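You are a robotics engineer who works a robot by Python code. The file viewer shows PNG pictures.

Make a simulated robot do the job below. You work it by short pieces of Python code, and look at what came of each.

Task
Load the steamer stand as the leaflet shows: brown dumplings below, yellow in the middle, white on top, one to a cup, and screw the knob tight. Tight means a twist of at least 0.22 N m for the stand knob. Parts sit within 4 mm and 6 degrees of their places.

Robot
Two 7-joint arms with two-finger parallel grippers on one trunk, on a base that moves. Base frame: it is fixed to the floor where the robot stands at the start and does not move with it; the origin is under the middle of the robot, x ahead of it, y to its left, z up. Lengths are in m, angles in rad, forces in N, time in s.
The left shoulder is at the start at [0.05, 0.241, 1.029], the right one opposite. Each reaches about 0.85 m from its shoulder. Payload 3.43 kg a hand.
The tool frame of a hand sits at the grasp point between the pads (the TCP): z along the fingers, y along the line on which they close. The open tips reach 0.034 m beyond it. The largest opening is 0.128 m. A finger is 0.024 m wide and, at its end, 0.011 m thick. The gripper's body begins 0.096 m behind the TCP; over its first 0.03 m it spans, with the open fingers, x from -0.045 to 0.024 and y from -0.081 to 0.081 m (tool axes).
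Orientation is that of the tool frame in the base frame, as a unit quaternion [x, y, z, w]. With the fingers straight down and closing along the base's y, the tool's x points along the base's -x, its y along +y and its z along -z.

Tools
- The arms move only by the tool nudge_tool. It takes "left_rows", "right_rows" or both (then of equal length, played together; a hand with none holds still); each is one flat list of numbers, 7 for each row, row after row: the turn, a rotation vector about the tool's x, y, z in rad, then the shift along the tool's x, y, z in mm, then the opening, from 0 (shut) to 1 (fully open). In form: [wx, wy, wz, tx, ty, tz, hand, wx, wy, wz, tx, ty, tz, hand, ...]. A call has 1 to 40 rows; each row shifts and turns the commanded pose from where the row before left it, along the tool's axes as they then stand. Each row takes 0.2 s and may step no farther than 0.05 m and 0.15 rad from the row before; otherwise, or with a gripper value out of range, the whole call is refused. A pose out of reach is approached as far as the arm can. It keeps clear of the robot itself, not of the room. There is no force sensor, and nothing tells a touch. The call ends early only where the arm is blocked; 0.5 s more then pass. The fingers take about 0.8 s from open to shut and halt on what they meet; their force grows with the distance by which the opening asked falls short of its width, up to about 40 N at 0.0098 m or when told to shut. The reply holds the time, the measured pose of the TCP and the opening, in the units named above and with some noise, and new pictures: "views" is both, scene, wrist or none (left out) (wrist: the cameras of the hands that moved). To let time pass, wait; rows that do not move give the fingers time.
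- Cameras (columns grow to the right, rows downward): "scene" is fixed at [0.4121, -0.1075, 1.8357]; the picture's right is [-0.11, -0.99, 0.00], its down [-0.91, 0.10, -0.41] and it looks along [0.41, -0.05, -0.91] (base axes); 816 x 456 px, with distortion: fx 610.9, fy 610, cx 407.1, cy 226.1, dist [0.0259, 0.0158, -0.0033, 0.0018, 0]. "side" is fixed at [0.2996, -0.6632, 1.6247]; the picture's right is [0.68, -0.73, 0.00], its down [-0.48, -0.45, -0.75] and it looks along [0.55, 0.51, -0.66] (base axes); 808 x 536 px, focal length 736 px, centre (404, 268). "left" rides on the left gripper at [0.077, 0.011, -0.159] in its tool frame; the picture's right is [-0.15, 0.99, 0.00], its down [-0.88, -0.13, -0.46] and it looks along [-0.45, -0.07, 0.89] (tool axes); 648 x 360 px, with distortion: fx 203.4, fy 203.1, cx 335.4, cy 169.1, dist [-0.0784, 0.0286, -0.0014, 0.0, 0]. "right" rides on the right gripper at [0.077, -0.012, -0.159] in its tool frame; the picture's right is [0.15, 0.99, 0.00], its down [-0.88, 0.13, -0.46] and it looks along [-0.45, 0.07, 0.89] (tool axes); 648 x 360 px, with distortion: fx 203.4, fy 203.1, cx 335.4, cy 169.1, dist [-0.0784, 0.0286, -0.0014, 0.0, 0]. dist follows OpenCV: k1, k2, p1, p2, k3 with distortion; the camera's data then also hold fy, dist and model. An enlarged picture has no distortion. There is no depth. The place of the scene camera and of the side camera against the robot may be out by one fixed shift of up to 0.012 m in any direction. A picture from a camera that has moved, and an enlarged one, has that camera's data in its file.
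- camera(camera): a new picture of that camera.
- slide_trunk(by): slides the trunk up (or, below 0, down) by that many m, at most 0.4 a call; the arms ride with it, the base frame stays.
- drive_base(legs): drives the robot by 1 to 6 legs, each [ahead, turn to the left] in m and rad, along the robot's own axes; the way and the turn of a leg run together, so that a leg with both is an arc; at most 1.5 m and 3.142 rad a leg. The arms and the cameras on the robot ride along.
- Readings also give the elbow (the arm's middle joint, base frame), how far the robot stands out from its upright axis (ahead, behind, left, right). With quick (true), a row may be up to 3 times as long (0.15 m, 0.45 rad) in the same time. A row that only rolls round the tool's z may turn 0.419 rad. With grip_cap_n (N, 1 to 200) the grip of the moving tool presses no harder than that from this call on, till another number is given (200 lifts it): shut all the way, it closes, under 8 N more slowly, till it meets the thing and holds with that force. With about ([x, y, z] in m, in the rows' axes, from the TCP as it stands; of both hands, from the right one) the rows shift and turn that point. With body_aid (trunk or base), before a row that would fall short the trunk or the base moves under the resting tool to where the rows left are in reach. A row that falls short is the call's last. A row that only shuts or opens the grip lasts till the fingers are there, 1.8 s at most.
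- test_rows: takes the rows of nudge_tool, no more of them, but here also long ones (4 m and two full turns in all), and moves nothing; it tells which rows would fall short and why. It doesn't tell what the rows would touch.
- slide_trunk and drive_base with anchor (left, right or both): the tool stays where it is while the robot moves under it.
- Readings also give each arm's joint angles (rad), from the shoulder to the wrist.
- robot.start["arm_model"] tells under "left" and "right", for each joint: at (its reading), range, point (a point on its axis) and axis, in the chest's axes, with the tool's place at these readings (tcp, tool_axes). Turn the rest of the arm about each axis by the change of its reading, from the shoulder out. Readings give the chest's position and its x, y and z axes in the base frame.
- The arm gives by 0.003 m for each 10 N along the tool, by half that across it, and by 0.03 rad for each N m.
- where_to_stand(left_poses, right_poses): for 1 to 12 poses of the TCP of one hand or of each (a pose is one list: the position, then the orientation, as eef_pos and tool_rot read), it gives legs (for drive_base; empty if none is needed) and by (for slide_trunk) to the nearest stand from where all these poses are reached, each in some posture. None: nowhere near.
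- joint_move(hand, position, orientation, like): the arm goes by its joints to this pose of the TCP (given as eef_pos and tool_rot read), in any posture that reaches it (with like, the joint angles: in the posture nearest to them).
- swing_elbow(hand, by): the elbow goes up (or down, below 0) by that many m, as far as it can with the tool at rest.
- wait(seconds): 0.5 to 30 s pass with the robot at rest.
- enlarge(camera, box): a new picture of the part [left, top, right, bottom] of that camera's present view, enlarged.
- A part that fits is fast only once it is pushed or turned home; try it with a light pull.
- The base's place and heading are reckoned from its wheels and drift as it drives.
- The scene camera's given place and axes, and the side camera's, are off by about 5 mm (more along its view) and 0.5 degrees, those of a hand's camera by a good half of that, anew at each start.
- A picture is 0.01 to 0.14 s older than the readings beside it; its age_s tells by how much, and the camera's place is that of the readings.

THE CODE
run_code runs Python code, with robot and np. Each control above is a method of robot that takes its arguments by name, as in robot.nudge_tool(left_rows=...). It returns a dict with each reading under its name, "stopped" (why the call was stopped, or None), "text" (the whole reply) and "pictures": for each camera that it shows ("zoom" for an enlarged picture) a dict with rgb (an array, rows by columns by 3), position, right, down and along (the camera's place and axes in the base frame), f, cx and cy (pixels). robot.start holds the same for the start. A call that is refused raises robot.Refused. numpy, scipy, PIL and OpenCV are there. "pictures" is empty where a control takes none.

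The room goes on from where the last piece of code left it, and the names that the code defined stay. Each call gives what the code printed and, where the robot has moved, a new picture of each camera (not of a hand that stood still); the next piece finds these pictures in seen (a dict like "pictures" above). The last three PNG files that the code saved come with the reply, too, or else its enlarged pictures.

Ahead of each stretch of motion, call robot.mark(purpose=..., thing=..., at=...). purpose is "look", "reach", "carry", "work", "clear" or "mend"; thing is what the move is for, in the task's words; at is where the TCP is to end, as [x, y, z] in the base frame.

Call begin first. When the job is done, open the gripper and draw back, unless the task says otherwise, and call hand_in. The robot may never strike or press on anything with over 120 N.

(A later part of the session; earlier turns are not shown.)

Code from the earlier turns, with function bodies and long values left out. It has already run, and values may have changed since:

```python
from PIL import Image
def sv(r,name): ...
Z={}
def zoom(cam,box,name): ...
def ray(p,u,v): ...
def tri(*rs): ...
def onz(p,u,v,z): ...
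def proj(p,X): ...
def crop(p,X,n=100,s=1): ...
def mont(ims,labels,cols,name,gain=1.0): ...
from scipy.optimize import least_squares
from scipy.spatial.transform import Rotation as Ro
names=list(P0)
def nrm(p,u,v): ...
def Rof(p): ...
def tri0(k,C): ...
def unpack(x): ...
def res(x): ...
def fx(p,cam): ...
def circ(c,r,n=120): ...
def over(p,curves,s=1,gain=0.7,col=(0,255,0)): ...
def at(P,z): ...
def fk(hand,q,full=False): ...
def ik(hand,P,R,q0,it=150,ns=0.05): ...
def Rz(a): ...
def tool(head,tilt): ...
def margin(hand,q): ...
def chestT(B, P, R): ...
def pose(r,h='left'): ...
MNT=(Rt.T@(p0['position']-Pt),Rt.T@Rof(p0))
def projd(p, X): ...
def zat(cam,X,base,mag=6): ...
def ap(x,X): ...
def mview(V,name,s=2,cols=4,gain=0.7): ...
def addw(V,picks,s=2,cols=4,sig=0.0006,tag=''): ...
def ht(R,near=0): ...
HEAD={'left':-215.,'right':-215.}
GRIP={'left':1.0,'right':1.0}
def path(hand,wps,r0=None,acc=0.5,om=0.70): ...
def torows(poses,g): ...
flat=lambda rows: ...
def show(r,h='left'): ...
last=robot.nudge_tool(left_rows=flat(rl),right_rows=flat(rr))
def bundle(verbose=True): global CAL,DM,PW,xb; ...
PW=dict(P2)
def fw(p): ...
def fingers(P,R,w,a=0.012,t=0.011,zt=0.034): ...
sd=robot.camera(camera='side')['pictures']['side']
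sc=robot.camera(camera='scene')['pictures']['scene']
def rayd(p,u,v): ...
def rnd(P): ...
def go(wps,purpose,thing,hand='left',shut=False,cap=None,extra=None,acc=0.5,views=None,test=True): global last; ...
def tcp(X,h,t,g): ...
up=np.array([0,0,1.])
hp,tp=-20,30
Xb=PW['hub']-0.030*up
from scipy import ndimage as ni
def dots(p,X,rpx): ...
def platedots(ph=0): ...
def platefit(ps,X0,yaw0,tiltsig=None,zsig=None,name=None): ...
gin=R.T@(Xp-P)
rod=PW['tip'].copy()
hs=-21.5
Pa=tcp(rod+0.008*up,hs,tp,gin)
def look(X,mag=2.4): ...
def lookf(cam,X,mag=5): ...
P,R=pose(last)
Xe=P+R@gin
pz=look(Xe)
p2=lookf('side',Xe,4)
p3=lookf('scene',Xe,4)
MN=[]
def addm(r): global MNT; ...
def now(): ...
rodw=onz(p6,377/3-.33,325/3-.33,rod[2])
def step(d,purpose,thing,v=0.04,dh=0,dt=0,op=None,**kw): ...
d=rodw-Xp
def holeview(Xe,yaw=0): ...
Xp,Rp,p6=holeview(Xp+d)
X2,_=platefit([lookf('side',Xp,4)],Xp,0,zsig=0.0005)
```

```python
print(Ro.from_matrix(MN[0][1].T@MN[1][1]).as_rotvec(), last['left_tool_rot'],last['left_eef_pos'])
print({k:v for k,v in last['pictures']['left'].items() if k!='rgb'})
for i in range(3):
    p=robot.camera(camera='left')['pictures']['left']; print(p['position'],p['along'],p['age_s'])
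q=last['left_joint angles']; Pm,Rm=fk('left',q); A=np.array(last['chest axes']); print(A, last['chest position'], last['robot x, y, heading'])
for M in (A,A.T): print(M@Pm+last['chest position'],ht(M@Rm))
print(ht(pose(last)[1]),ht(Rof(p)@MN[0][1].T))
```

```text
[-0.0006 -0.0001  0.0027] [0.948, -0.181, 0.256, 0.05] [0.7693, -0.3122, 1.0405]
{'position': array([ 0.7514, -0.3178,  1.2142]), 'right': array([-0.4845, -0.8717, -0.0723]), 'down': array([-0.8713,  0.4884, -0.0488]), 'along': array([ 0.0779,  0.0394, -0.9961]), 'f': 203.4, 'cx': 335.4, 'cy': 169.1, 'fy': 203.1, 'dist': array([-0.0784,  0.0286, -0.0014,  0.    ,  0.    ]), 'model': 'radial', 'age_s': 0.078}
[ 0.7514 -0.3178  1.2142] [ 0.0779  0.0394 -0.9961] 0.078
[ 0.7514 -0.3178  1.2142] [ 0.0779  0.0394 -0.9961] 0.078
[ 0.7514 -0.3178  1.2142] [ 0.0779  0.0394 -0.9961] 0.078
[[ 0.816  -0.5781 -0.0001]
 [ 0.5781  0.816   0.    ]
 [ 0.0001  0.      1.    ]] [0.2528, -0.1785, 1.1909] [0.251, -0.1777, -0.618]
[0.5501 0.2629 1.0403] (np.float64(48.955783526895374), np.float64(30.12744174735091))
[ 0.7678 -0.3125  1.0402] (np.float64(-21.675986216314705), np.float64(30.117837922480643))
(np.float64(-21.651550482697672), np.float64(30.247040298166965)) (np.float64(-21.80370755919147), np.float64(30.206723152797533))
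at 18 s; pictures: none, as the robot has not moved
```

```python
MT=np.array([0.0768,0.0114,-0.1586]); MR=MNT[1]
Rc=Ro.from_matrix([pose(last)[1],Rof(last['pictures']['left'])@MR.T]).mean().as_matrix()
CMD={'left':[np.mean([pose(last)[0],last['pictures']['left']['position']-Rc@MT,A.T@Pm+last['chest position']],0),Rc]}
print(CMD['left'][0]); LOG=[]
def cmdr(hand='left'): return {hand+'_eef_pos':CMD[hand][0],hand+'_tool_rot':Ro.from_matrix(CMD[hand][1]).as_quat()}
def fw(p):
    q=dict(p); R=Rof(p); Rt=R@MR.T; q['position']=CMD['left'][0]+Rt@MT+R@DM[0]; R=R@DM[1]; q['right'],q['down'],q['along']=R[:,0],R[:,1],R[:,2]; return q
def play(rows,hand='left',cap=None,gain=0.15,**k2):
    global last
    kw={hand+'_rows':flat(rows),'views':'wrist',**k2}
    if cap is not None: kw['grip_cap_n']=cap
    last=robot.nudge_tool(**kw); GRIP[hand]=rows[-1][6]
    P,R=CMD[hand]
    for r in rows: P=P+R@np.array(r[3:6])/1000; R=R@Ro.from_rotvec(r[:3]).as_matrix()
    Pr,Rr=pose(last,hand); Pm=Pr
    if hand=='left' and 'left' in last['pictures']:
        p=last['pictures']['left']; Pm=(Pr+p['position']-Rr@MT)/2
    e=Pm-P; w=Ro.from_matrix(Rr@R.T).as_rotvec(); LOG.append((P,e,w))
    if last['stopped']: gain=1
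    CMD[hand]=[P+gain*e,Ro.from_rotvec(gain*w).as_matrix()@R]
    print(len(rows),'rows; meas-cmd mm',(e*1000).round(1),'deg',np.degrees(w).round(2),'cmd',P,'open',last[hand+'_opening'],'q',np.round(last[hand+'_joint angles'],2),'elbow',np.round(last[hand+'_elbow'],2),'t',last['time_s'])
    if last['stopped']: raise Exception(last['text'])
def go(wps,purpose,thing,hand='left',shut=False,cap=None,extra=None,acc=0.5,test=True,gain=0.15):
    poses,g=path(hand,wps,r0=cmdr(hand),acc=acc); rows=torows(poses,g)
    if shut: rows.append([0,0,0,0,0,0,0.0])
    if extra: rows+=extra
    chunks=[rows] if len(rows)<=40 else [rows[:len(rows)//2],rows[len(rows)//2:]]
    if test:
        t=robot.test_rows(**{hand+'_rows':flat(chunks[0])})
        if 'every row is in reach' not in t['text']: raise Exception(t['text'])
    robot.mark(purpose=purpose,thing=thing,at=rnd(wps[-1][0]))
    for c in chunks: play(c,hand,cap,gain if len(chunks)==1 else 0)
    HEAD[hand]=wps[-1][1]
Xp,Rp,p6=holeview(Xp); P,R=CMD['left']; gin=R.T@(Xp-P); print('in hand',gin,'hub top',R.T@(Xp+Rp@[0,0,0.03]-P))
rodc=at(Xp,Xp[2]-0.003)+[-0.0004,0.0009,0]; print('rod in cmd frame',rodc)
h,t=ht(R,-20); t2=t-0.4
go([(tcp(rodc-0.000*up,hs,t2,gin),hs,t2,0.01,0.002,None),(tcp(rodc-0.010*up,hs,t2,gin),hs,t2,0.02,0.002,None),(tcp(rodc-0.045*up,hs,t2,gin),hs,t2,0.05,0,None)],'carry','first steamer plate',gain=0)
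Xp,Rp,p6=holeview(rodc-0.045*up)
p2=lookf('side',at(rod,0.9),3); X2,_=platefit([lookf('side',Xp,4)],Xp,0,zsig=0.0005); print('fixed cams: off rod mm',(X2-rod)*1000)
Image.fromarray(over(p2,[circ(rod,0.003,16),circ(PW['collar'],0.016,40)],1.3)).save('b.png')
```

```text
[ 0.7684 -0.3124  1.0397]
plate: dots [21] rms 0.34 bottom [ 0.7808 -0.3171  0.9961] tilt deg [ 0.03 -0.43] yaw -0.22
in hand [-0.0105 -0.0003  0.0444] hub top [ 0.0044 -0.0002  0.0184]
rod in cmd frame [ 0.7804 -0.3162  0.9931]
7 rows; meas-cmd mm [-1.4  0.7 -0.7] deg [ 0.32 -0.05  0.13] cmd [ 0.7682 -0.3118  0.9918] open 0.0217 q [ 1.89  0.74 -1.92  2.08 -1.96  1.36  1.64] elbow [0.73 0.01 1.26] t 20.2
plate: dots [21] rms 0.39 bottom [ 0.7804 -0.3161  0.9481] tilt deg [ 0.47 -0.16] yaw -0.08
plate: dots [19] rms 0.22 bottom [ 0.777  -0.3159  0.9477] tilt deg [ 0.26 -0.17] yaw -0.06
fixed cams: off rod mm [ -1.4343  -0.0217 -44.497 ]
at 20 s; pictures: scene, left, side, a.png, b.png
```

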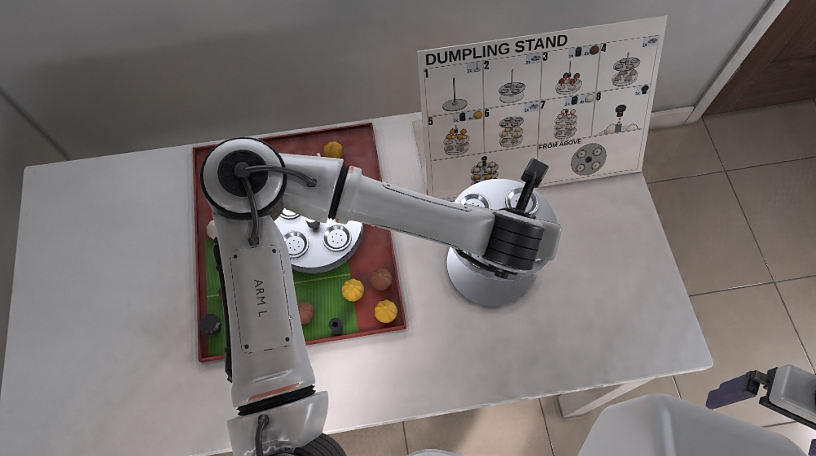

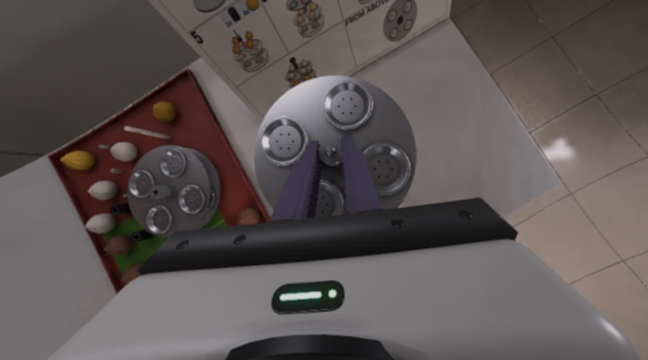

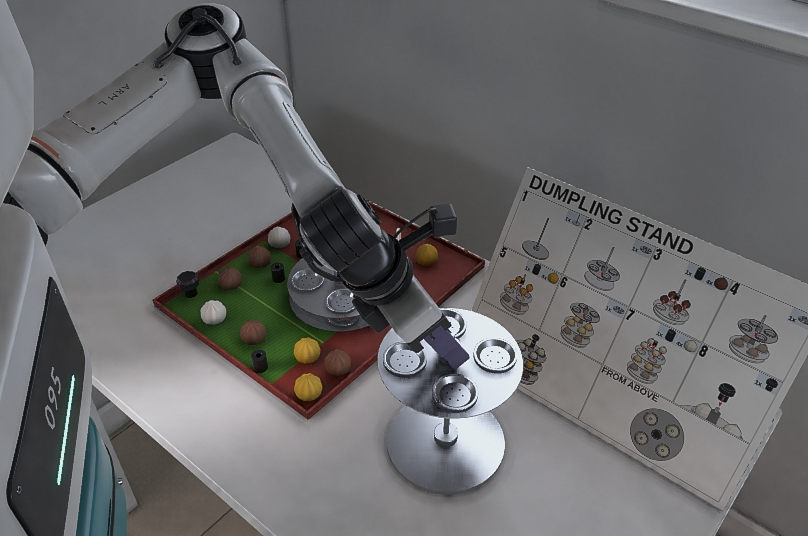

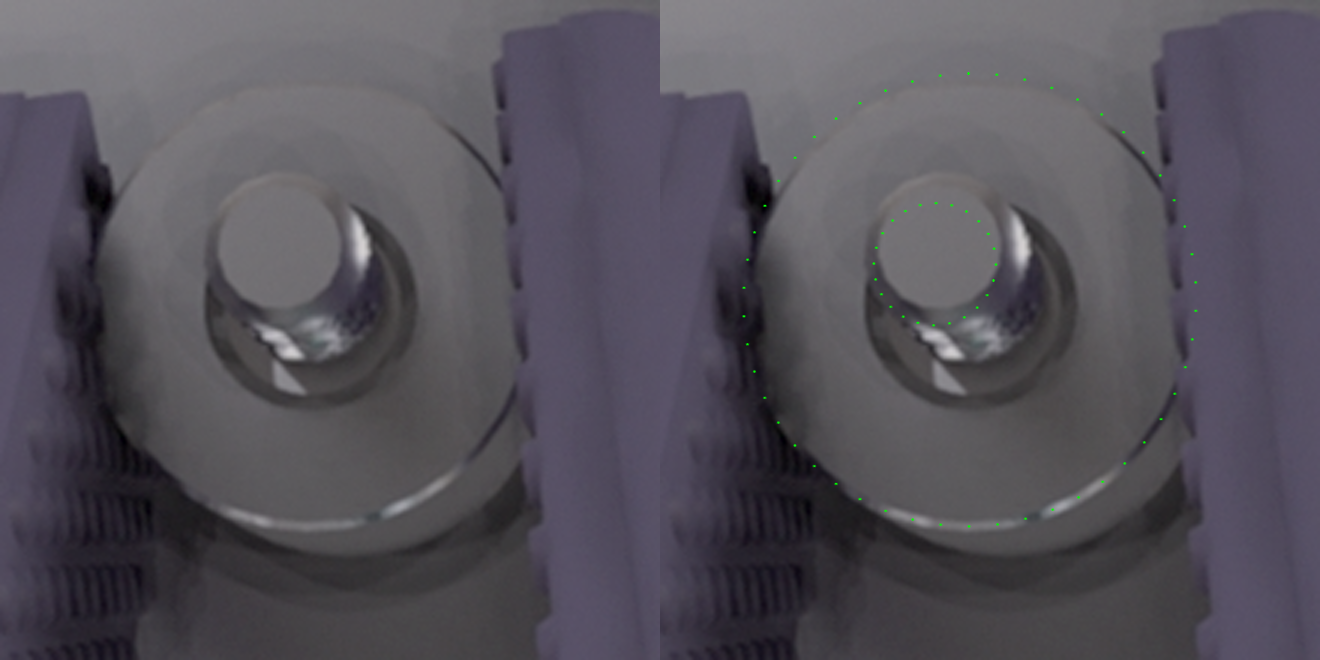

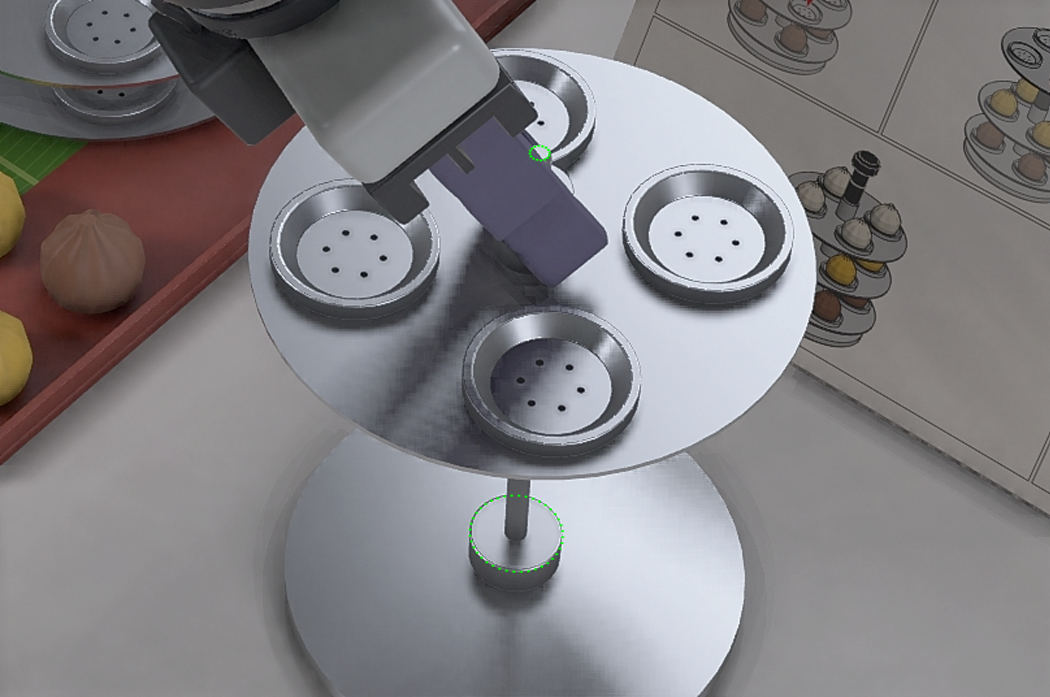

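```python
P,R=CMD['left']; Pe=P+[0.0007,0,-0.1432]
go([(P+[0.0007,0,-0.02],hs,t2,0.09,0.01,None),(Pe+0.012*up,hs,t2,0.09,0.004,None),(Pe,hs,t2,0.02,0,None)],'carry','first steamer plate',gain=0,acc=0.3)
Xe=Pe+CMD['left'][1]@gin
pz=look(Xe); Xp,Rp=platefit([pz],Xe,0); print('in hand',CMD['left'][1].T@(Xp-CMD['left'][0]))
p2=lookf('side',Xe,4); p3=lookf('scene',Xe,4); X2,_=platefit([p2,p3],Xe,0); print('fixed: off collar mm',(X2-PW['collar'])*1000)
Image.fromarray(over(lookf('side',at(rod,0.9),2),[circ(rod,0.003,16)],1.3)).save('b.png')
```

```text
11 rows; meas-cmd mm [-2.2  0.8  0.1] deg [-0.04  0.1  -0.23] cmd [ 0.7689 -0.3118  0.8486] open 0.0217 q [ 1.59  0.67 -2.06  1.98 -2.32  1.2   1.81] elbow [ 0.74 -0.01  1.19] t 22.7
plate: dots [21] rms 0.43 bottom [ 0.7811 -0.3163  0.8049] tilt deg [ 0.21 -0.05] yaw -0.16
in hand [-0.0105 -0.0002  0.0444]
plate: dots [17, 6] rms 0.92 bottom [ 0.7784 -0.3147  0.804 ] tilt deg [ 0.19 -0.18] yaw -0.24
fixed: off collar mm [0.0016 1.1921 0.3963]
at 23 s; pictures: scene, left, side, b.png
```

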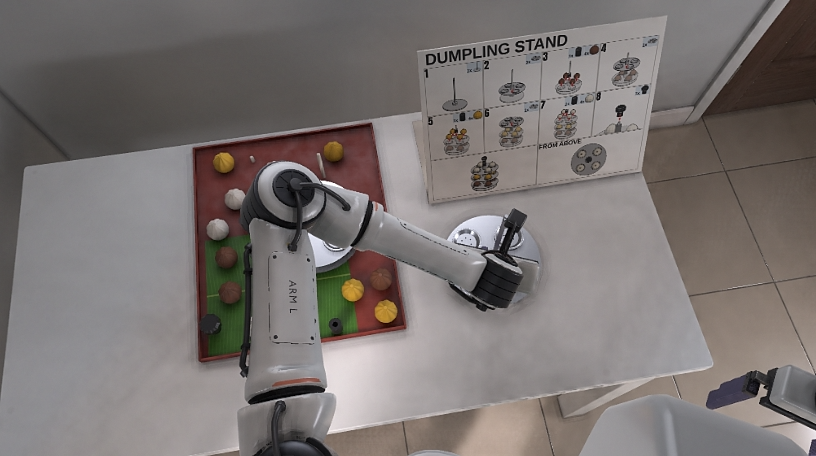

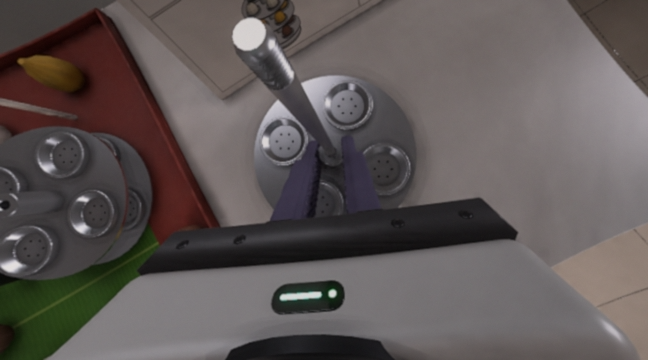

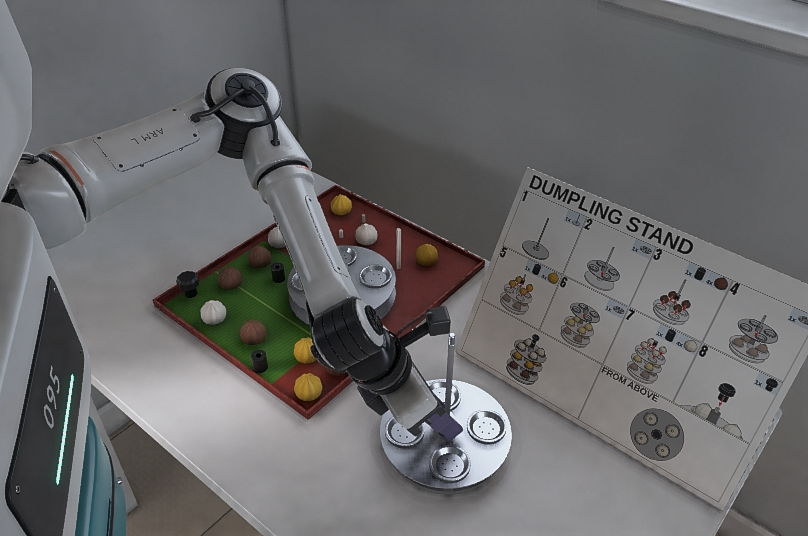

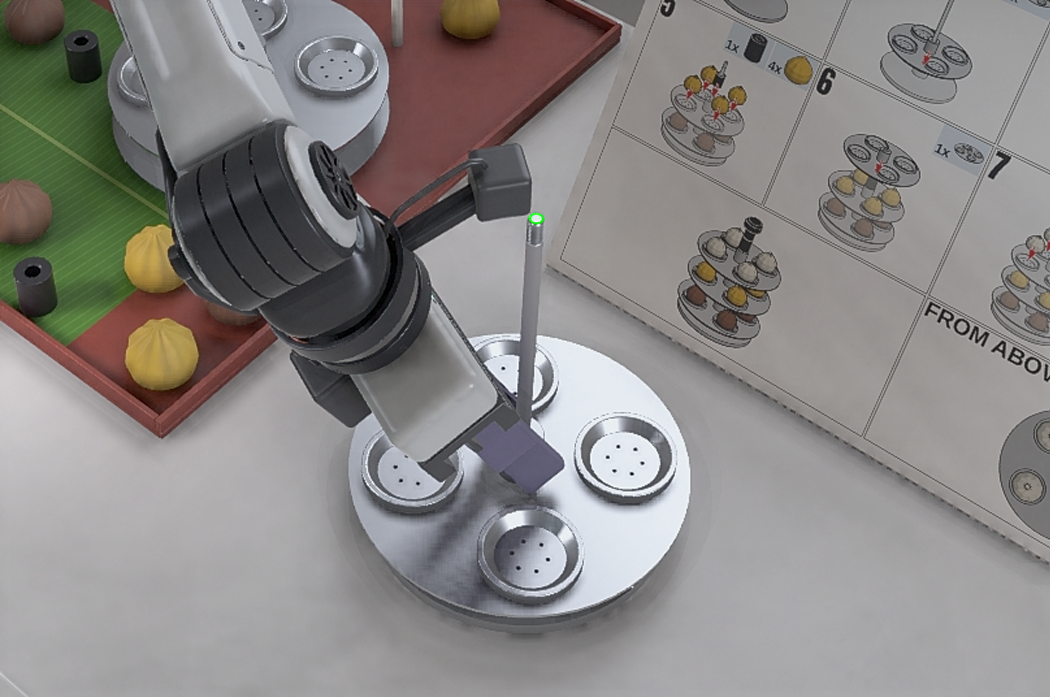

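```python
CMD['left'][0]=CMD['left'][0]+[-0.0016,0.0007,-0.0003]
def box(x,y,z,st=0.004):
    g=[np.linspace(a,b,max(2,int(np.ceil((b-a)/st))+1)) for a,b in (x,y,z)]
    G=np.stack(np.meshgrid(*g,indexing='ij'),-1); m=np.zeros(G.shape[:3],bool); m[[0,-1]]=True; m[:,[0,-1]]=True; m[:,:,[0,-1]]=True
    return G[m]
def edges(x,y,z,st=0.004):
    G=box(x,y,z,st); on=sum((np.isclose(G[:,i],b[0])|np.isclose(G[:,i],b[1])).astype(int) for i,b in enumerate((x,y,z))); return G[on>=2]
def gboxes(w):
    B=[]
    for s in (1,-1):
        so=lambda a,b:tuple(sorted((s*a,s*b)))
        B+=[((-0.012,0.012),so(w/2,w/2+0.011),(0.004,0.034)),((-0.0145,0.0145),so(w/2,w/2+0.02),(-0.096,0.004))]
    B+=[((-0.026,0.026),(-0.081,0.081),(-0.15,-0.085)),((-0.052,-0.02),(-0.025,0.025),(-0.165,-0.11)),((0.066,0.104),(-0.005,0.028),(-0.19,-0.152)),((-0.045,0.045),(-0.045,0.045),(-0.28,-0.145))]
    return B
P,R=CMD['left']
cv=[edges(*b)@R.T+P for b in gboxes(0.022)]
Image.fromarray(over(lookf('side',P-R[:,2]*0.08,2.6),cv,1.6)).save('a.png')
P_,R_=np.array([0.868,-0.0008,0.9445]),tool(-20.02,30.24)
Image.fromarray(over(fx(Z['s_g2'],'side'),[edges(*b)@R_.T+P_ for b in gboxes(0.0608)],1.6)).save('b.png')
```

```text
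at 23 s; pictures: a.png, b.png
```

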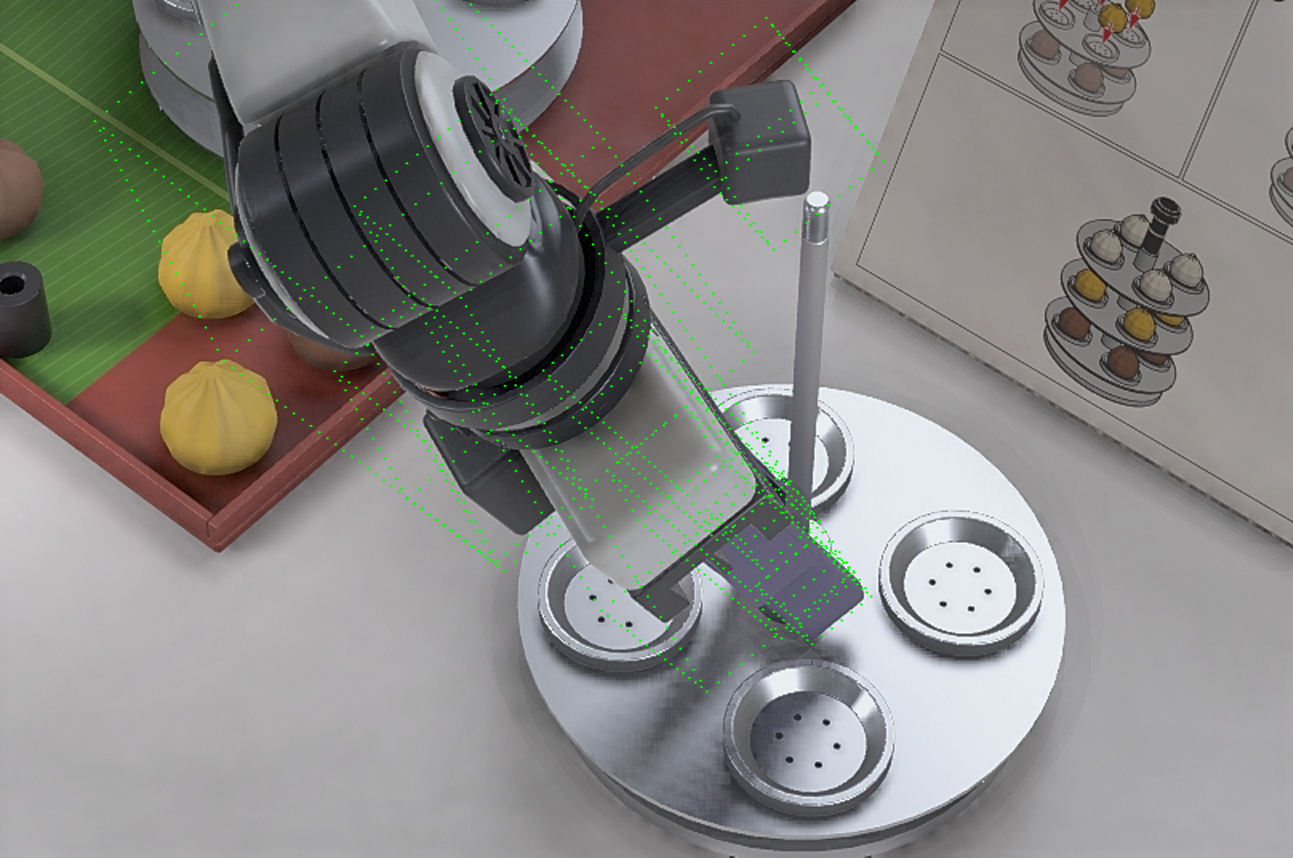

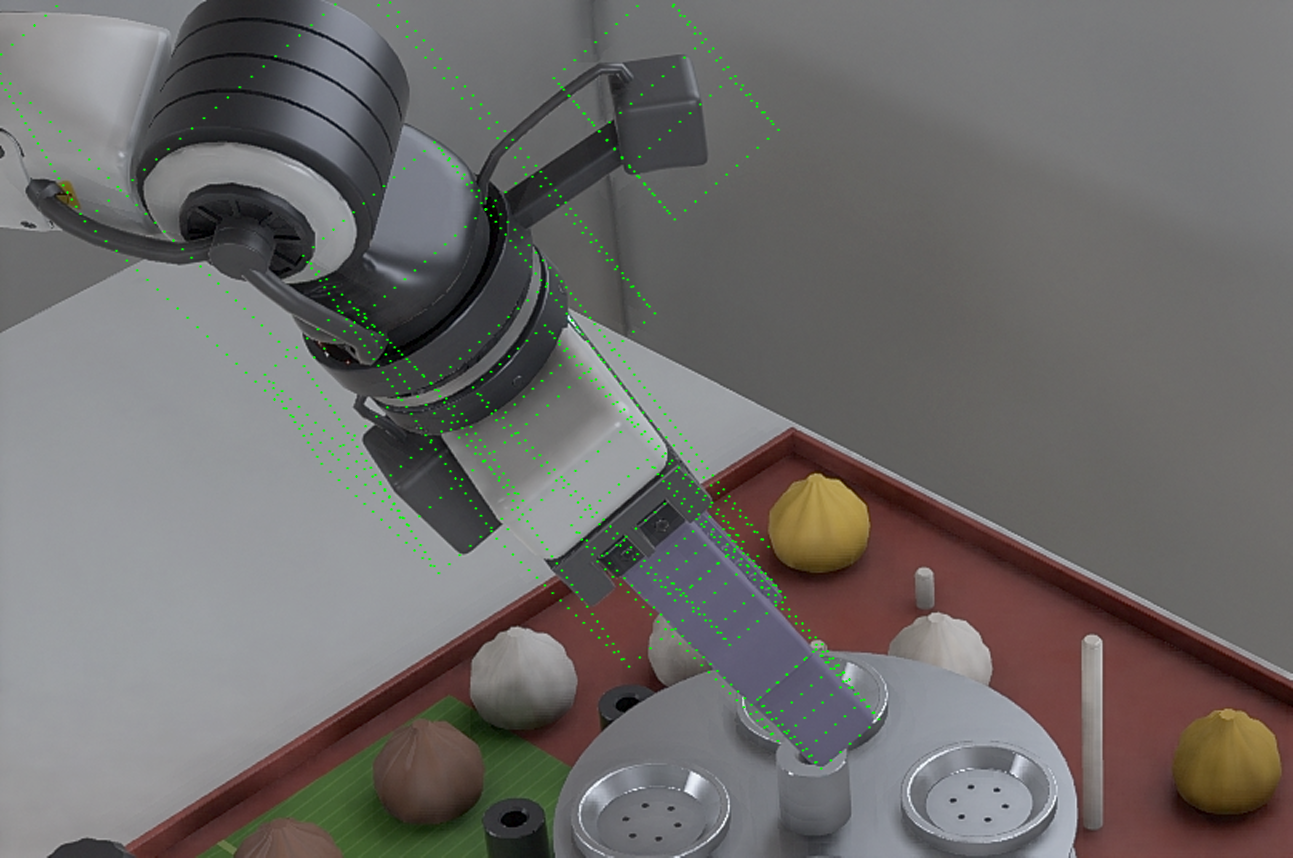

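```python
scx=fx(sc,'scene'); sdx=fx(sd,'side')
def onzd(p,u,v,z):
    o,d=rayd(p,u,v); return o+d*(z-o[2])/d[2]
FL=PW['S2'][2]-0.027
print([tri(rayd(scx,*a),rayd(sdx,*b))[0] for a,b in [((198,360),(153,300)),((406,327),(307,410)),((373,123),(485,262)),((192,147),(337,185))]])
TR=np.array([onzd(scx,u,v,FL+0.012) for u,v in [(199,359),(405,327),(373,124),(193,148)]]); print(TR,FL)
OB={}
for k in names[:12]: OB[k]=[(PW[k][:2],0.0205,FL,FL+0.026),(PW[k][:2],0.012,FL,FL+0.036)]
for k in ['S1','S2','S3']: OB[k]=[(PW[k][:2],0.011,FL,FL+0.027)]
OB['K']=[(PW['K'][:2],0.018,FL,FL+0.042)]
OB['lpeg']=[(PW['lpeg'][:2],0.004,FL,PW['lpeg'][2])]
for i,uv in enumerate([(187,25),(194,118),(201,213)]): OB['peg%d'%i]=[(onz(fx(Z['c_plates'],'scene'),*uv,PW['peg'][2])[:2],0.004,FL,PW['peg'][2])]
def setstack(n):
    if n==0: OB.pop('stack',None); OB.pop('hub',None); return
    OB['stack']=[(PW['hub'][:2],0.087,FL,FL+0.03*(n-1)+0.004)]+[(PW[c][:2],0.025,FL,FL+0.03*(n-1)+0.010) for c in ['c1','c2','c3','c4']]
    OB['hub']=[(PW['hub'][:2],0.012,FL,FL+0.03*n)]
setstack(2)
ROD=PW['collar'].copy(); ZC=ROD[2]
OB['rod']=[(ROD[:2],0.004,0.78,PW['tip'][2])]
def cupxy(a): return ROD[:2]+0.055*np.array([np.cos(np.radians(a)),np.sin(np.radians(a))])
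def setlevel(l):
    z=ZC+0.057*l; OB['plate']=[(ROD[:2],0.087,0.78,z+0.004)]; OB['cups']=[(cupxy(a),0.025,0.78,z+0.010) for a in (45,135,225,315)]; OB['shub']=[(ROD[:2],0.012,0.78,z+0.03)]
setlevel(0)
LA=np.array([0.915,-0.222,0.78]); LB=np.array([0.928,-0.645,0.78]); LC=np.array([1.0666,-0.215,1.045])
def sdf(Q):
    out={}
    for k,cs in OB.items():
        m=1
        for c,r,z0,z1 in cs:
            a=np.hypot(Q[:,0]-c[0],Q[:,1]-c[1])-r; b=Q[:,2]-z1
            m=min(m,(np.hypot(np.maximum(a,0),np.maximum(b,0))+np.minimum(np.maximum(a,b),0)).min())
        out[k]=m
    e1=LB-LA;e2=LC-LA; s=np.clip((Q-LA)@e1/(e1@e1),0,1); t=np.clip((Q-LA)@e2/(e2@e2),0,1)
    out['leaflet']=np.linalg.norm(Q-LA-s[:,None]*e1-t[:,None]*e2,axis=1).min()
    m=1
    for i in range(4):
        a,b=TR[i],TR[(i+1)%4]; s=np.clip((Q-a)[:,:2]@(b-a)[:2]/((b-a)[:2]@(b-a)[:2]),0,1); d=np.linalg.norm((Q-a-s[:,None]*(b-a))[:,:2],axis=1)-0.004
        m=min(m,np.hypot(np.maximum(d,0),np.maximum(Q[:,2]-a[2]-0.002,0)).min())
    out['wall']=m; out['floor']=Q[:,2].min()-FL
    return out
_gc={}
def gpts(w):
    k=round(w*1000)
    if k not in _gc: _gc[k]=np.vstack([box(*b,st=0.003 if i in(0,2) else 0.006) for i,b in enumerate(gboxes(k/1000))])
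    return _gc[k]
def clear(poses,g,wmin=0,held=None,th=0.02,sub=3,pr=True):
    best={}
    for i in range(len(poses)-1 if len(poses)>1 else 1):
        j=min(i+1,len(poses)-1)
        for s in np.arange(1,sub+1)/sub:
            P=poses[i][0]*(1-s)+poses[j][0]*s; R=poses[i][1]@Ro.from_rotvec(s*Ro.from_matrix(poses[i][1].T@poses[j][1]).as_rotvec()).as_matrix()
            G=gpts(max(wmin,g[j]*0.128))
            if held is not None: G=np.vstack([G,held])
            for k,v in sdf(G@R.T+P).items():
                if v<best.get(k,(1,))[0]: best[k]=(v,j)
    o={k:(round(float(v[0])*1000,1),v[1]) for k,v in sorted(best.items(),key=lambda kv:kv[1][0]) if v[0]<th}
    if pr: print('clear',o,'of',len(poses)-1)
    return o
def chk(wps,**kw):
    return clear(*path('left',wps,r0=cmdr()),**kw)
def ikchk(P,h,t,q=None):
    A=np.array(last['chest axes']); q,e=ik('left',A@(np.array(P)-last['chest position']),A@tool(h,t),last['left_joint angles'] if q is None else q,it=80); return q.round(2),round(e,4),round(margin('left',q).min(),2)
GS=np.array([-0.005,0,0.034])
for k in ['S2','S1','S3']:
    for h in range(-150,61,15):
        P=tcp(at(PW[k],FL+0.008),h,25,GS); o=clear([(P,tool(h,25))],[0.038/0.128],sub=1,pr=False,th=0.03); o.pop(k,0); o.pop('floor',0)
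        print(k,h,list(o.items())[:2],ikchk(P,h,25))
```

```text
[array([0.6717, 0.2141, 0.7911]), array([ 0.6793, -0.1464,  0.801 ]), array([ 1.1067, -0.1365,  0.7939]), array([1.1049, 0.2279, 0.7882])]
[[ 0.6723  0.2106  0.7966]
 [ 0.6794 -0.1444  0.7966]
 [ 1.1031 -0.1364  0.7966]
 [ 1.0962  0.2232  0.7966]] 0.7845790076419421
S2 -150 [('stack', (-0.4, 0)), ('B1', (0.5, 0))] (array([ 1.35,  1.36, -1.88,  0.97, -1.02,  1.46, -2.53]), np.float64(0.0), np.float64(0.48))
S2 -135 [('stack', (-2.4, 0)), ('B1', (5.7, 0))] (array([ 1.36,  1.44, -1.9 ,  1.04, -0.94,  1.38, -2.32]), np.float64(0.0), np.float64(0.63))
S2 -120 [('stack', (-1.7, 0)), ('B1', (11.2, 0))] (array([ 1.38,  1.53, -1.93,  1.13, -0.9 ,  1.27, -2.1 ]), np.float64(0.0), np.float64(0.64))
S2 -105 [('stack', (2.1, 0)), ('B1', (16.4, 0))] (array([ 1.41,  1.62, -1.96,  1.25, -0.89,  1.14, -1.86]), np.float64(0.0), np.float64(0.61))
S2 -90 [('stack', (8.3, 0)), ('B1', (17.6, 0))] (array([ 1.45,  1.72, -1.98,  1.38, -0.93,  1.  , -1.6 ]), np.float64(0.0), np.float64(0.58))
S2 -75 [('B1', (12.2, 0)), ('stack', (15.0, 0))] (array([ 1.45,  1.8 , -1.98,  1.52, -1.02,  0.86, -1.29]), np.float64(0.0), np.float64(0.58))
S2 -60 [('B1', (6.5, 0)), ('stack', (14.6, 0))] (array([ 1.4 ,  1.87, -1.96,  1.65, -1.15,  0.71, -0.93]), np.float64(0.0), np.float64(0.61))
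S2 -45 [('B1', (0.9, 0)), ('stack', (7.8, 0))] (array([ 1.31,  1.9 , -1.9 ,  1.77, -1.37,  0.58, -0.47]), np.float64(0.0), np.float64(0.66))
S2 -30 [('B1', (0.8, 0)), ('stack', (1.7, 0))] (array([ 1.24,  1.91, -1.87,  1.88, -1.72,  0.53,  0.12]), np.float64(0.0), np.float64(0.64))
S2 -15 [('stack', (-1.8, 0)), ('B1', (5.0, 0))] (array([ 1.26,  1.9 , -1.88,  1.96, -2.05,  0.6 ,  0.69]), np.float64(0.0), np.float64(0.55))
S2 0 [('stack', (-2.3, 0)), ('B1', (5.7, 0))] (array([ 1.27,  1.85, -1.88,  2.01, -2.24,  0.75,  1.13]), np.float64(0.0), np.float64(0.5))
S2 15 [('stack', (-1.0, 0)), ('B1', (2.8, 0))] (array([ 1.25,  1.78, -1.85,  2.03, -2.31,  0.91,  1.48]), np.float64(0.0), np.float64(0.48))
S2 30 [('stack', (-2.8, 0)), ('B1', (3.3, 0))] (array([ 1.23,  1.7 , -1.8 ,  2.02, -2.3 ,  1.08,  1.76]), np.float64(0.0), np.float64(0.5))
S2 45 [('stack', (-3.2, 0)), ('B1', (8.6, 0))] (array([ 1.24,  1.62, -1.77,  1.97, -2.23,  1.22,  1.99]), np.float64(0.0), np.float64(0.55))
S2 60 [('stack', (-3.2, 0)), ('B1', (15.8, 0))] (array([ 1.25,  1.53, -1.75,  1.89, -2.14,  1.34,  2.2 ]), np.float64(0.0), np.float64(0.63))
S1 -150 [('peg2', (-2.8, 0)), ('W1', (-1.2, 0))] (array([ 1.19,  0.91, -2.38,  0.06, -0.34,  1.71, -2.95]), np.float64(0.0282), np.float64(0.02))
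S1 -135 [('peg2', (-3.1, 0)), ('W1', (0.5, 0))] (array([ 1.16,  0.95, -2.28,  0.04, -0.33,  1.69, -2.73]), np.float64(0.0141), np.float64(0.01))
S1 -120 [('peg2', (-3.1, 0)), ('W1', (5.6, 0))] (array([ 1.21,  1.17, -1.85,  0.42, -0.73,  1.51, -2.37]), np.float64(0.0), np.float64(0.38))
S1 -105 [('peg2', (-2.1, 0)), ('W2', (0.5, 0))] (array([ 1.26,  1.34, -1.87,  0.71, -0.72,  1.32, -2.07]), np.float64(0.0), np.float64(0.67))
S1 -90 [('peg2', (-0.9, 0)), ('W2', (2.5, 0))] (array([ 1.31,  1.47, -1.9 ,  0.93, -0.73,  1.14, -1.79]), np.float64(0.0), np.float64(0.67))
S1 -75 [('peg2', (4.4, 0)), ('W2', (6.2, 0))] (array([ 1.35,  1.58, -1.92,  1.13, -0.8 ,  0.97, -1.49]), np.float64(0.0), np.float64(0.64))
S1 -60 [('W2', (5.7, 0)), ('W1', (9.6, 0))] (array([ 1.39,  1.67, -1.94,  1.3 , -0.93,  0.8 , -1.13]), np.float64(0.0), np.float64(0.63))
S1 -45 [('W2', (2.9, 0)), ('W1', (5.2, 0))] (array([ 1.37,  1.73, -1.92,  1.45, -1.14,  0.67, -0.69]), np.float64(0.0), np.float64(0.65))
S1 -30 [('W1', (-0.1, 0)), ('W2', (4.6, 0))] (array([ 1.32,  1.76, -1.87,  1.58, -1.44,  0.59, -0.16]), np.float64(0.0), np.float64(0.69))
S1 -15 [('W1', (-0.1, 0)), ('stack', (5.8, 0))] (array([ 1.29,  1.75, -1.84,  1.67, -1.77,  0.61,  0.4 ]), np.float64(0.0), np.float64(0.72))
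S1 0 [('stack', (1.3, 0)), ('peg2', (1.3, 0))] (array([ 1.29,  1.72, -1.83,  1.73, -2.01,  0.71,  0.89]), np.float64(0.0), np.float64(0.74))
S1 15 [('stack', (-1.6, 0)), ('peg2', (-1.2, 0))] (array([ 1.28,  1.67, -1.81,  1.75, -2.12,  0.86,  1.26]), np.float64(0.0), np.float64(0.74))
S1 30 [('peg2', (-2.3, 0)), ('stack', (0.0, 0))] (array([ 1.28,  1.6 , -1.78,  1.73, -2.15,  1.01,  1.55]), np.float64(0.0), np.float64(0.71))
S1 45 [('peg2', (-3.8, 0)), ('W1', (2.0, 0))] (array([ 1.29,  1.52, -1.77,  1.67, -2.12,  1.15,  1.79]), np.float64(0.0), np.float64(0.74))
S1 60 [('peg2', (-3.0, 0)), ('W1', (8.1, 0))] (array([ 1.3 ,  1.43, -1.75,  1.58, -2.06,  1.27,  1.99]), np.float64(0.0), np.float64(0.74))
S3 -150 [('wall', (0.0, 0)), ('Y3', (8.4, 0))] (array([ 1.44,  1.58, -1.94,  1.88, -1.26,  1.17, -1.86]), np.float64(0.0), np.float64(0.62))
S3 -135 [('wall', (0.0, 0)), ('Y3', (10.9, 0))] (array([ 1.43,  1.67, -1.96,  1.93, -1.26,  1.07, -1.67]), np.float64(0.0), np.float64(0.58))
S3 -120 [('wall', (0.0, 0)), ('Y3', (17.0, 0))] (array([ 1.41,  1.76, -1.97,  2.  , -1.29,  0.95, -1.45]), np.float64(0.0), np.float64(0.51))
S3 -105 [('wall', (0.0, 0)), ('Y3', (18.7, 0))] (array([ 1.36,  1.83, -1.95,  2.09, -1.36,  0.81, -1.19]), np.float64(0.0), np.float64(0.43))
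S3 -90 [('wall', (0.0, 0)), ('B3', (14.1, 0))] (array([ 1.26,  1.89, -1.92,  2.17, -1.5 ,  0.66, -0.86]), np.float64(0.0), np.float64(0.34))
S3 -75 [('wall', (0.0, 0)), ('B3', (6.4, 0))] (array([ 1.16,  1.92, -1.89,  2.27, -1.76,  0.53, -0.4 ]), np.float64(0.0), np.float64(0.25))
S3 -60 [('wall', (0.0, 0)), ('B3', (5.2, 0))] (array([ 1.17,  1.93, -1.95,  2.36, -2.16,  0.52,  0.2 ]), np.float64(0.0), np.float64(0.16))
S3 -45 [('wall', (0.0, 0)), ('B3', (5.8, 0))] (array([ 1.26,  1.92, -2.06,  2.44, -2.5 ,  0.64,  0.73]), np.float64(0.0), np.float64(0.08))
S3 -30 [('wall', (0.0, 0)), ('B3', (11.9, 0))] (array([ 1.21,  1.84, -2.06,  2.5 , -2.73,  0.81,  1.22]), np.float64(0.0), np.float64(0.01))
S3 -15 [('wall', (0.0, 0)), ('B3', (10.9, 0))] (array([ 1.06,  1.72, -1.93,  2.5 , -2.81,  1.02,  1.62]), np.float64(0.0254), np.float64(0.01))
S3 0 [('wall', (4.5, 0)), ('B3', (9.5, 0))] (array([ 1.  ,  1.59, -1.84,  2.5 , -2.77,  1.24,  1.92]), np.float64(0.0306), np.float64(0.01))
S3 15 [('wall', (0.0, 0)), ('B3', (12.8, 0))] (array([ 1.02,  1.47, -1.81,  2.5 , -2.66,  1.43,  2.18]), np.float64(0.0136), np.float64(0.01))
S3 30 [('wall', (0.0, 0)), ('Y3', (17.4, 0))] (array([ 1.07,  1.37, -1.78,  2.47, -2.51,  1.57,  2.42]), np.float64(0.0), np.float64(0.04))
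S3 45 [('wall', (0.0, 0)), ('Y3', (18.7, 0))] (array([ 1.1 ,  1.29, -1.74,  2.4 , -2.36,  1.65,  2.64]), np.float64(0.0), np.float64(0.11))
S3 60 [('wall', (0.0, 0)), ('Y3', (17.1, 0))] (array([ 1.11,  1.24, -1.7 ,  2.32, -2.21,  1.69,  2.84]), np.float64(0.0), np.float64(0.16))
at 23 s; pictures: none, as the robot has not moved
```

```python
P,R=CMD['left']; h,t=ht(R,-20)
def hd(h): return np.array([np.cos(np.radians(h)),np.sin(np.radians(h)),0])
def opn(w,thing):
    robot.mark(purpose='clear',thing=thing,at=rnd(CMD['left'][0])); play([[0,0,0,0,0,0,w/0.128]],gain=0.1)
hS,tS=-80,25
Pg=tcp(at(PW['S2'],FL+0.008),hS,tS,GS)
wps=[(P-0.045*hd(h)+0.05*up,h,t,0.12,0.03,None),(np.array([0.78,-0.10,0.97]),-45,28,0.24,0.1,0.038),(Pg+0.05*up,hS,tS,0.2,0,None)]
GRIP['left']=0.036/0.128; chk(wps); GRIP['left']=0
opn(0.036,'first steamer plate')
go(wps,'reach','first spacer')
def spview(k,X=None):
    X=PW[k] if X is None else X
    p=crop(look(X,6),X,110); return p
def fitcirc(p,X,r,sgn=0,srch=0.0022,arc=None,fixr=False,n=72):
    """fit a horizontal circle at X's height to edges"""
    g=ni.gaussian_filter(p['rgb'].astype(float),(0.8,0.8,0)); c=np.array(X,float); rr=r
    for sr in (srch,srch*0.5,0.0006):
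        a=np.linspace(0,2*np.pi,n,endpoint=False) if arc is None else np.radians(arc); ds=np.linspace(-sr,sr,41); E=[];Wt=[]
        for t in a:
            d=np.array([np.cos(t),np.sin(t),0]); uv=proj(p,c+(rr+ds)[:,None]*d)
            I=np.stack([ni.map_coordinates(g[...,i],[uv[:,1],uv[:,0]],order=1,mode='nearest') for i in range(3)],1); dI=np.gradient(I,axis=0)
            G=np.linalg.norm(dI,axis=1) if sgn==0 else np.maximum(sgn*dI.sum(1),0); i=G.argmax(); E.append((c+(rr+ds[i])*d)[:2]); Wt.append(G[i])
        E=np.array(E); Wt=np.minimum(np.array(Wt)/(np.median(Wt)+1e-9),1)
        s=least_squares(lambda x:np.r_[Wt*(np.linalg.norm(E-x[:2],axis=1)-x[2])/0.0002,(x[2]-r)/(0.00002 if fixr else 0.001)],np.r_[c[:2],rr],loss='cauchy'); c[:2]=s.x[:2]; rr=s.x[2]
    return c,rr,np.mean(np.abs(s.fun[:-1])<1.5)
p=spview('S2'); c,rr,q=fitcirc(p,PW['S2'],0.011); print(c,rr,q,(c-PW['S2'])*1000)
Image.fromarray(over(p,[circ(c,rr,40)],3)).save('a.png')
X2,_=platefit([lookf('side',ROD,4),lookf('scene',ROD,4)],ROD,0,name='b.png'); print((X2-ROD)*1000)
```

```text
clear {'cups': (2.4, 1), 'shub': (5.5, 1), 'plate': (8.2, 1), 'rod': (13.5, 1)} of 14
1 rows; meas-cmd mm [ 0.7  0.7 -0.3] deg [0.02 0.01 0.4 ] cmd [ 0.7673 -0.3111  0.8483] open 0.0356 q [ 1.58  0.67 -2.06  1.98 -2.33  1.2   1.82] elbow [ 0.74 -0.01  1.18] t 23.5
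14 rows; meas-cmd mm [0.  1.9 1.1] deg [-0.1   0.09  0.2 ] cmd [0.8454 0.1154 0.8755] open 0.0378 q [ 2.03  1.94 -2.14  1.54 -1.31  1.25 -1.21] elbow [0.54 0.28 1.14] t 26.8
[0.8467 0.1034 0.8116] 0.011034046027761637 0.9583333333333334 [-0.4648 -2.3338  0.    ]
plate: dots [22, 24] rms 0.62 bottom [ 0.7784 -0.3148  0.804 ] tilt deg [ 0.12 -0.11] yaw 0.16
[-0.0412  1.1369  0.455 ]
at 27 s; pictures: scene, left, side, a.png, b.png
```

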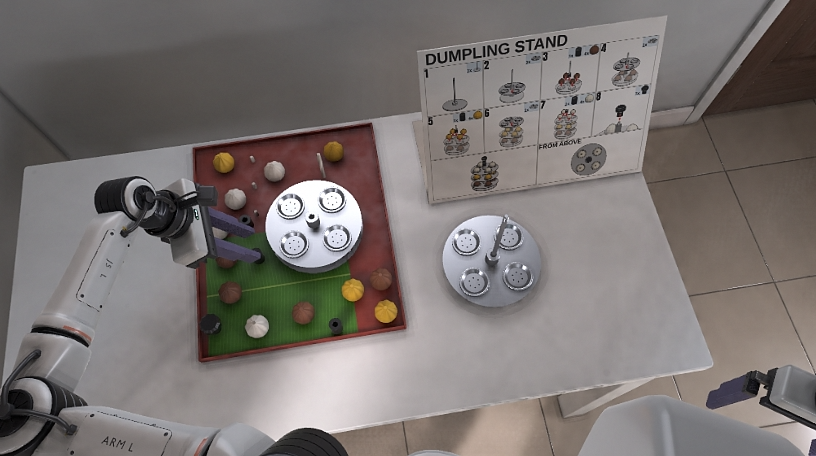

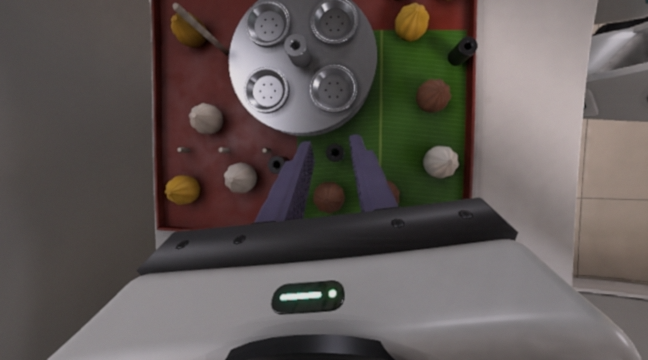

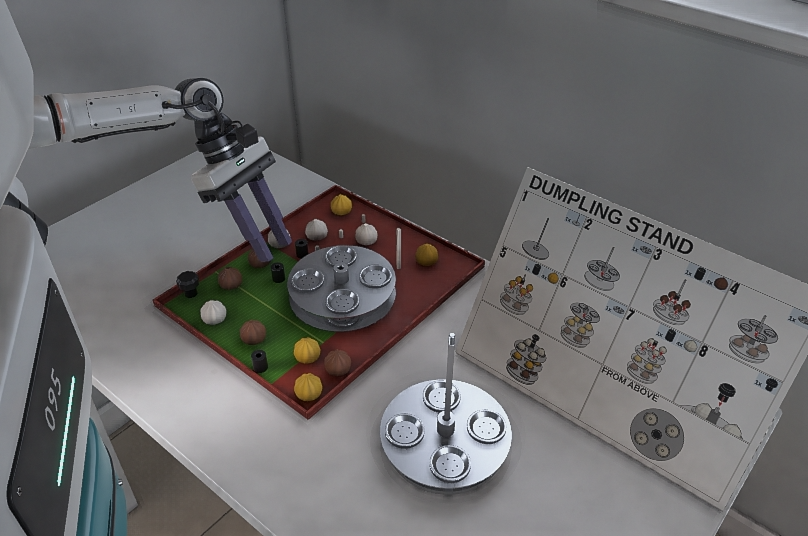

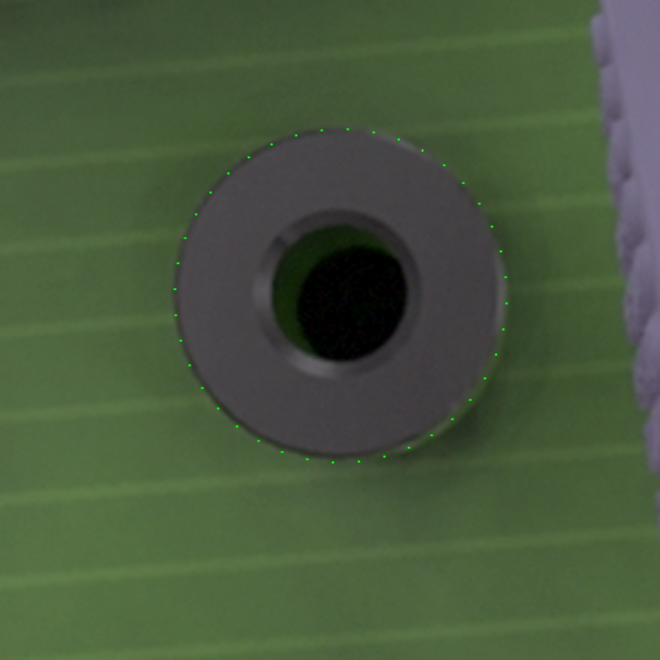

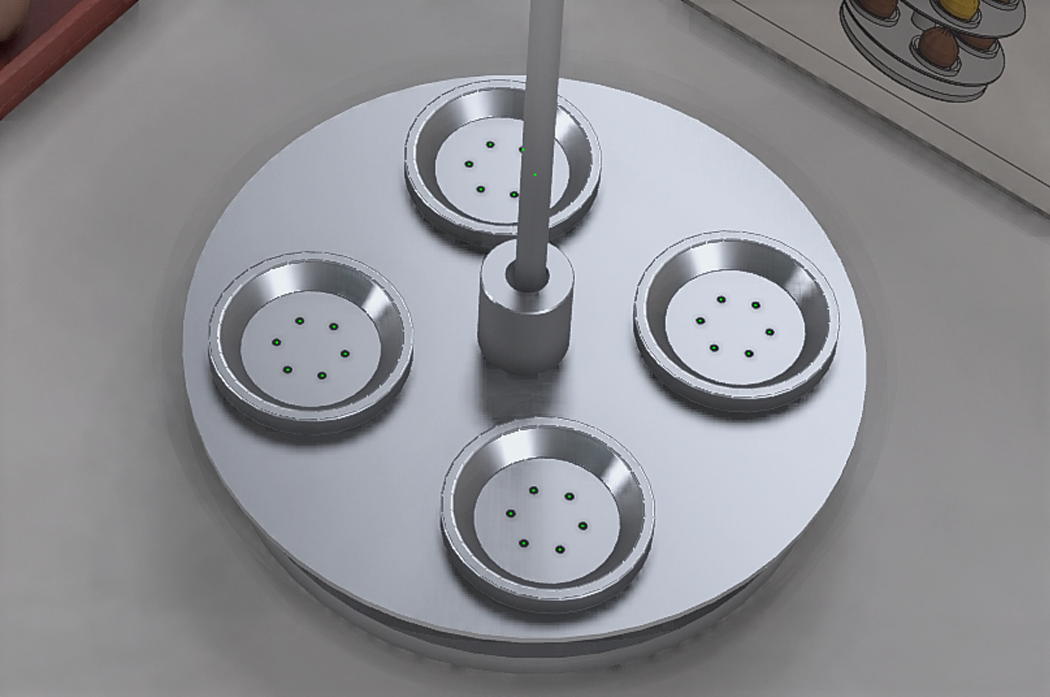

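```python
Pg=tcp(at(c,FL+0.008),hS,tS,GS)
wps=[(Pg+0.02*up,hS,tS,0.12,0.01,0.036),(Pg,hS,tS,0.05,0,None)]; chk(wps)
go(wps,'reach','first spacer',shut=True,cap=20,gain=0.0)
P,R=CMD['left']; Xs=at(c,FL+0.027)
p=spview(0,Xs); c2,rr,q=fitcirc(p,Xs,0.0055,srch=0.0015); print(c2,rr,q,'in hand',R.T@(c2-P))
Image.fromarray(over(p,[circ(c2,rr,30)],3)).save('b.png')
gtop=R.T@(c2-P); gin=R.T@(c2-0.027*up-P)
OB.pop('S2'); h1=-35
CMD['left'][0]=P+0.5*(LOG[-1][1]+LOG[-2][1])*0.7
P=CMD['left'][0]; rod=PW['tip'].copy()
Pa=tcp(rod+0.006*up,h1,tS,gin)
wps=[(P+0.07*up,hS,tS,0.15,0.05,None),(np.r_[P[:2]+0.55*(Pa[:2]-P[:2]),Pa[2]+0.02],-52,tS,0.24,0.1,None),(Pa+0.02*up,h1,tS,0.24,0.018,None),(Pa,h1,tS,0.05,0,None)]
chk(wps,wmin=0.022)
go(wps,'carry','first spacer',gain=0.4)
def spacerview():
    P,R=CMD['left']; Xt=P+R@gtop; Xb=P+R@gin
    p6=crop(look(Xt,6),Xt,110)
    a=np.hstack([over(p6,[],2.5,0.55),over(p6,[circ(at(Xb,rod[2]),0.003,24),circ(Xt,0.0055,30),circ(Xb,0.0045,30)],2.5,0.55)])
    Image.fromarray(a).save('a.png')
    ims=[]
    for cam in ('side','scene'):
        p=crop(lookf(cam,Xb,6),Xb,150); ims.append(over(p,[circ(rod,0.003,16),circ(Xb,0.011,40)],2,0.55))
    Image.fromarray(np.hstack(ims)).save('c.png')
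    return Xb,p6
Xb,p6=spacerview()
```

```text
clear {'floor': (5.0, 4), 'S2': (6.1, 3), 'stack': (11.0, 3), 'B1': (15.7, 4)} of 4
5 rows; meas-cmd mm [1.3 0.7 0. ] deg [ 0.34 -0.16  0.02] cmd [0.845  0.1131 0.8255] open 0.0208 q [ 2.01  1.88 -2.32  1.49 -1.24  1.07 -1.28] elbow [0.55 0.27 1.14] t 28.8
[0.847  0.1036 0.8116] 0.00508270542350314 0.9305555555555556 in hand [ 0.003  -0.0004  0.0167]
clear {'floor': (9.4, 1), 'stack': (11.8, 2), 'rod': (13.9, 14), 'B1': (16.9, 1)} of 14
14 rows; meas-cmd mm [ 0.6 -0.9 -2.1] deg [ 0.2   0.1  -0.14] cmd [ 0.7703 -0.3106  1.0391] open 0.0208 q [ 1.95  0.82 -1.81  2.01 -1.73  1.34  1.22] elbow [0.73 0.04 1.27] t 32.0
at 32 s; pictures: scene, left, side, b.png, a.png, c.png
```

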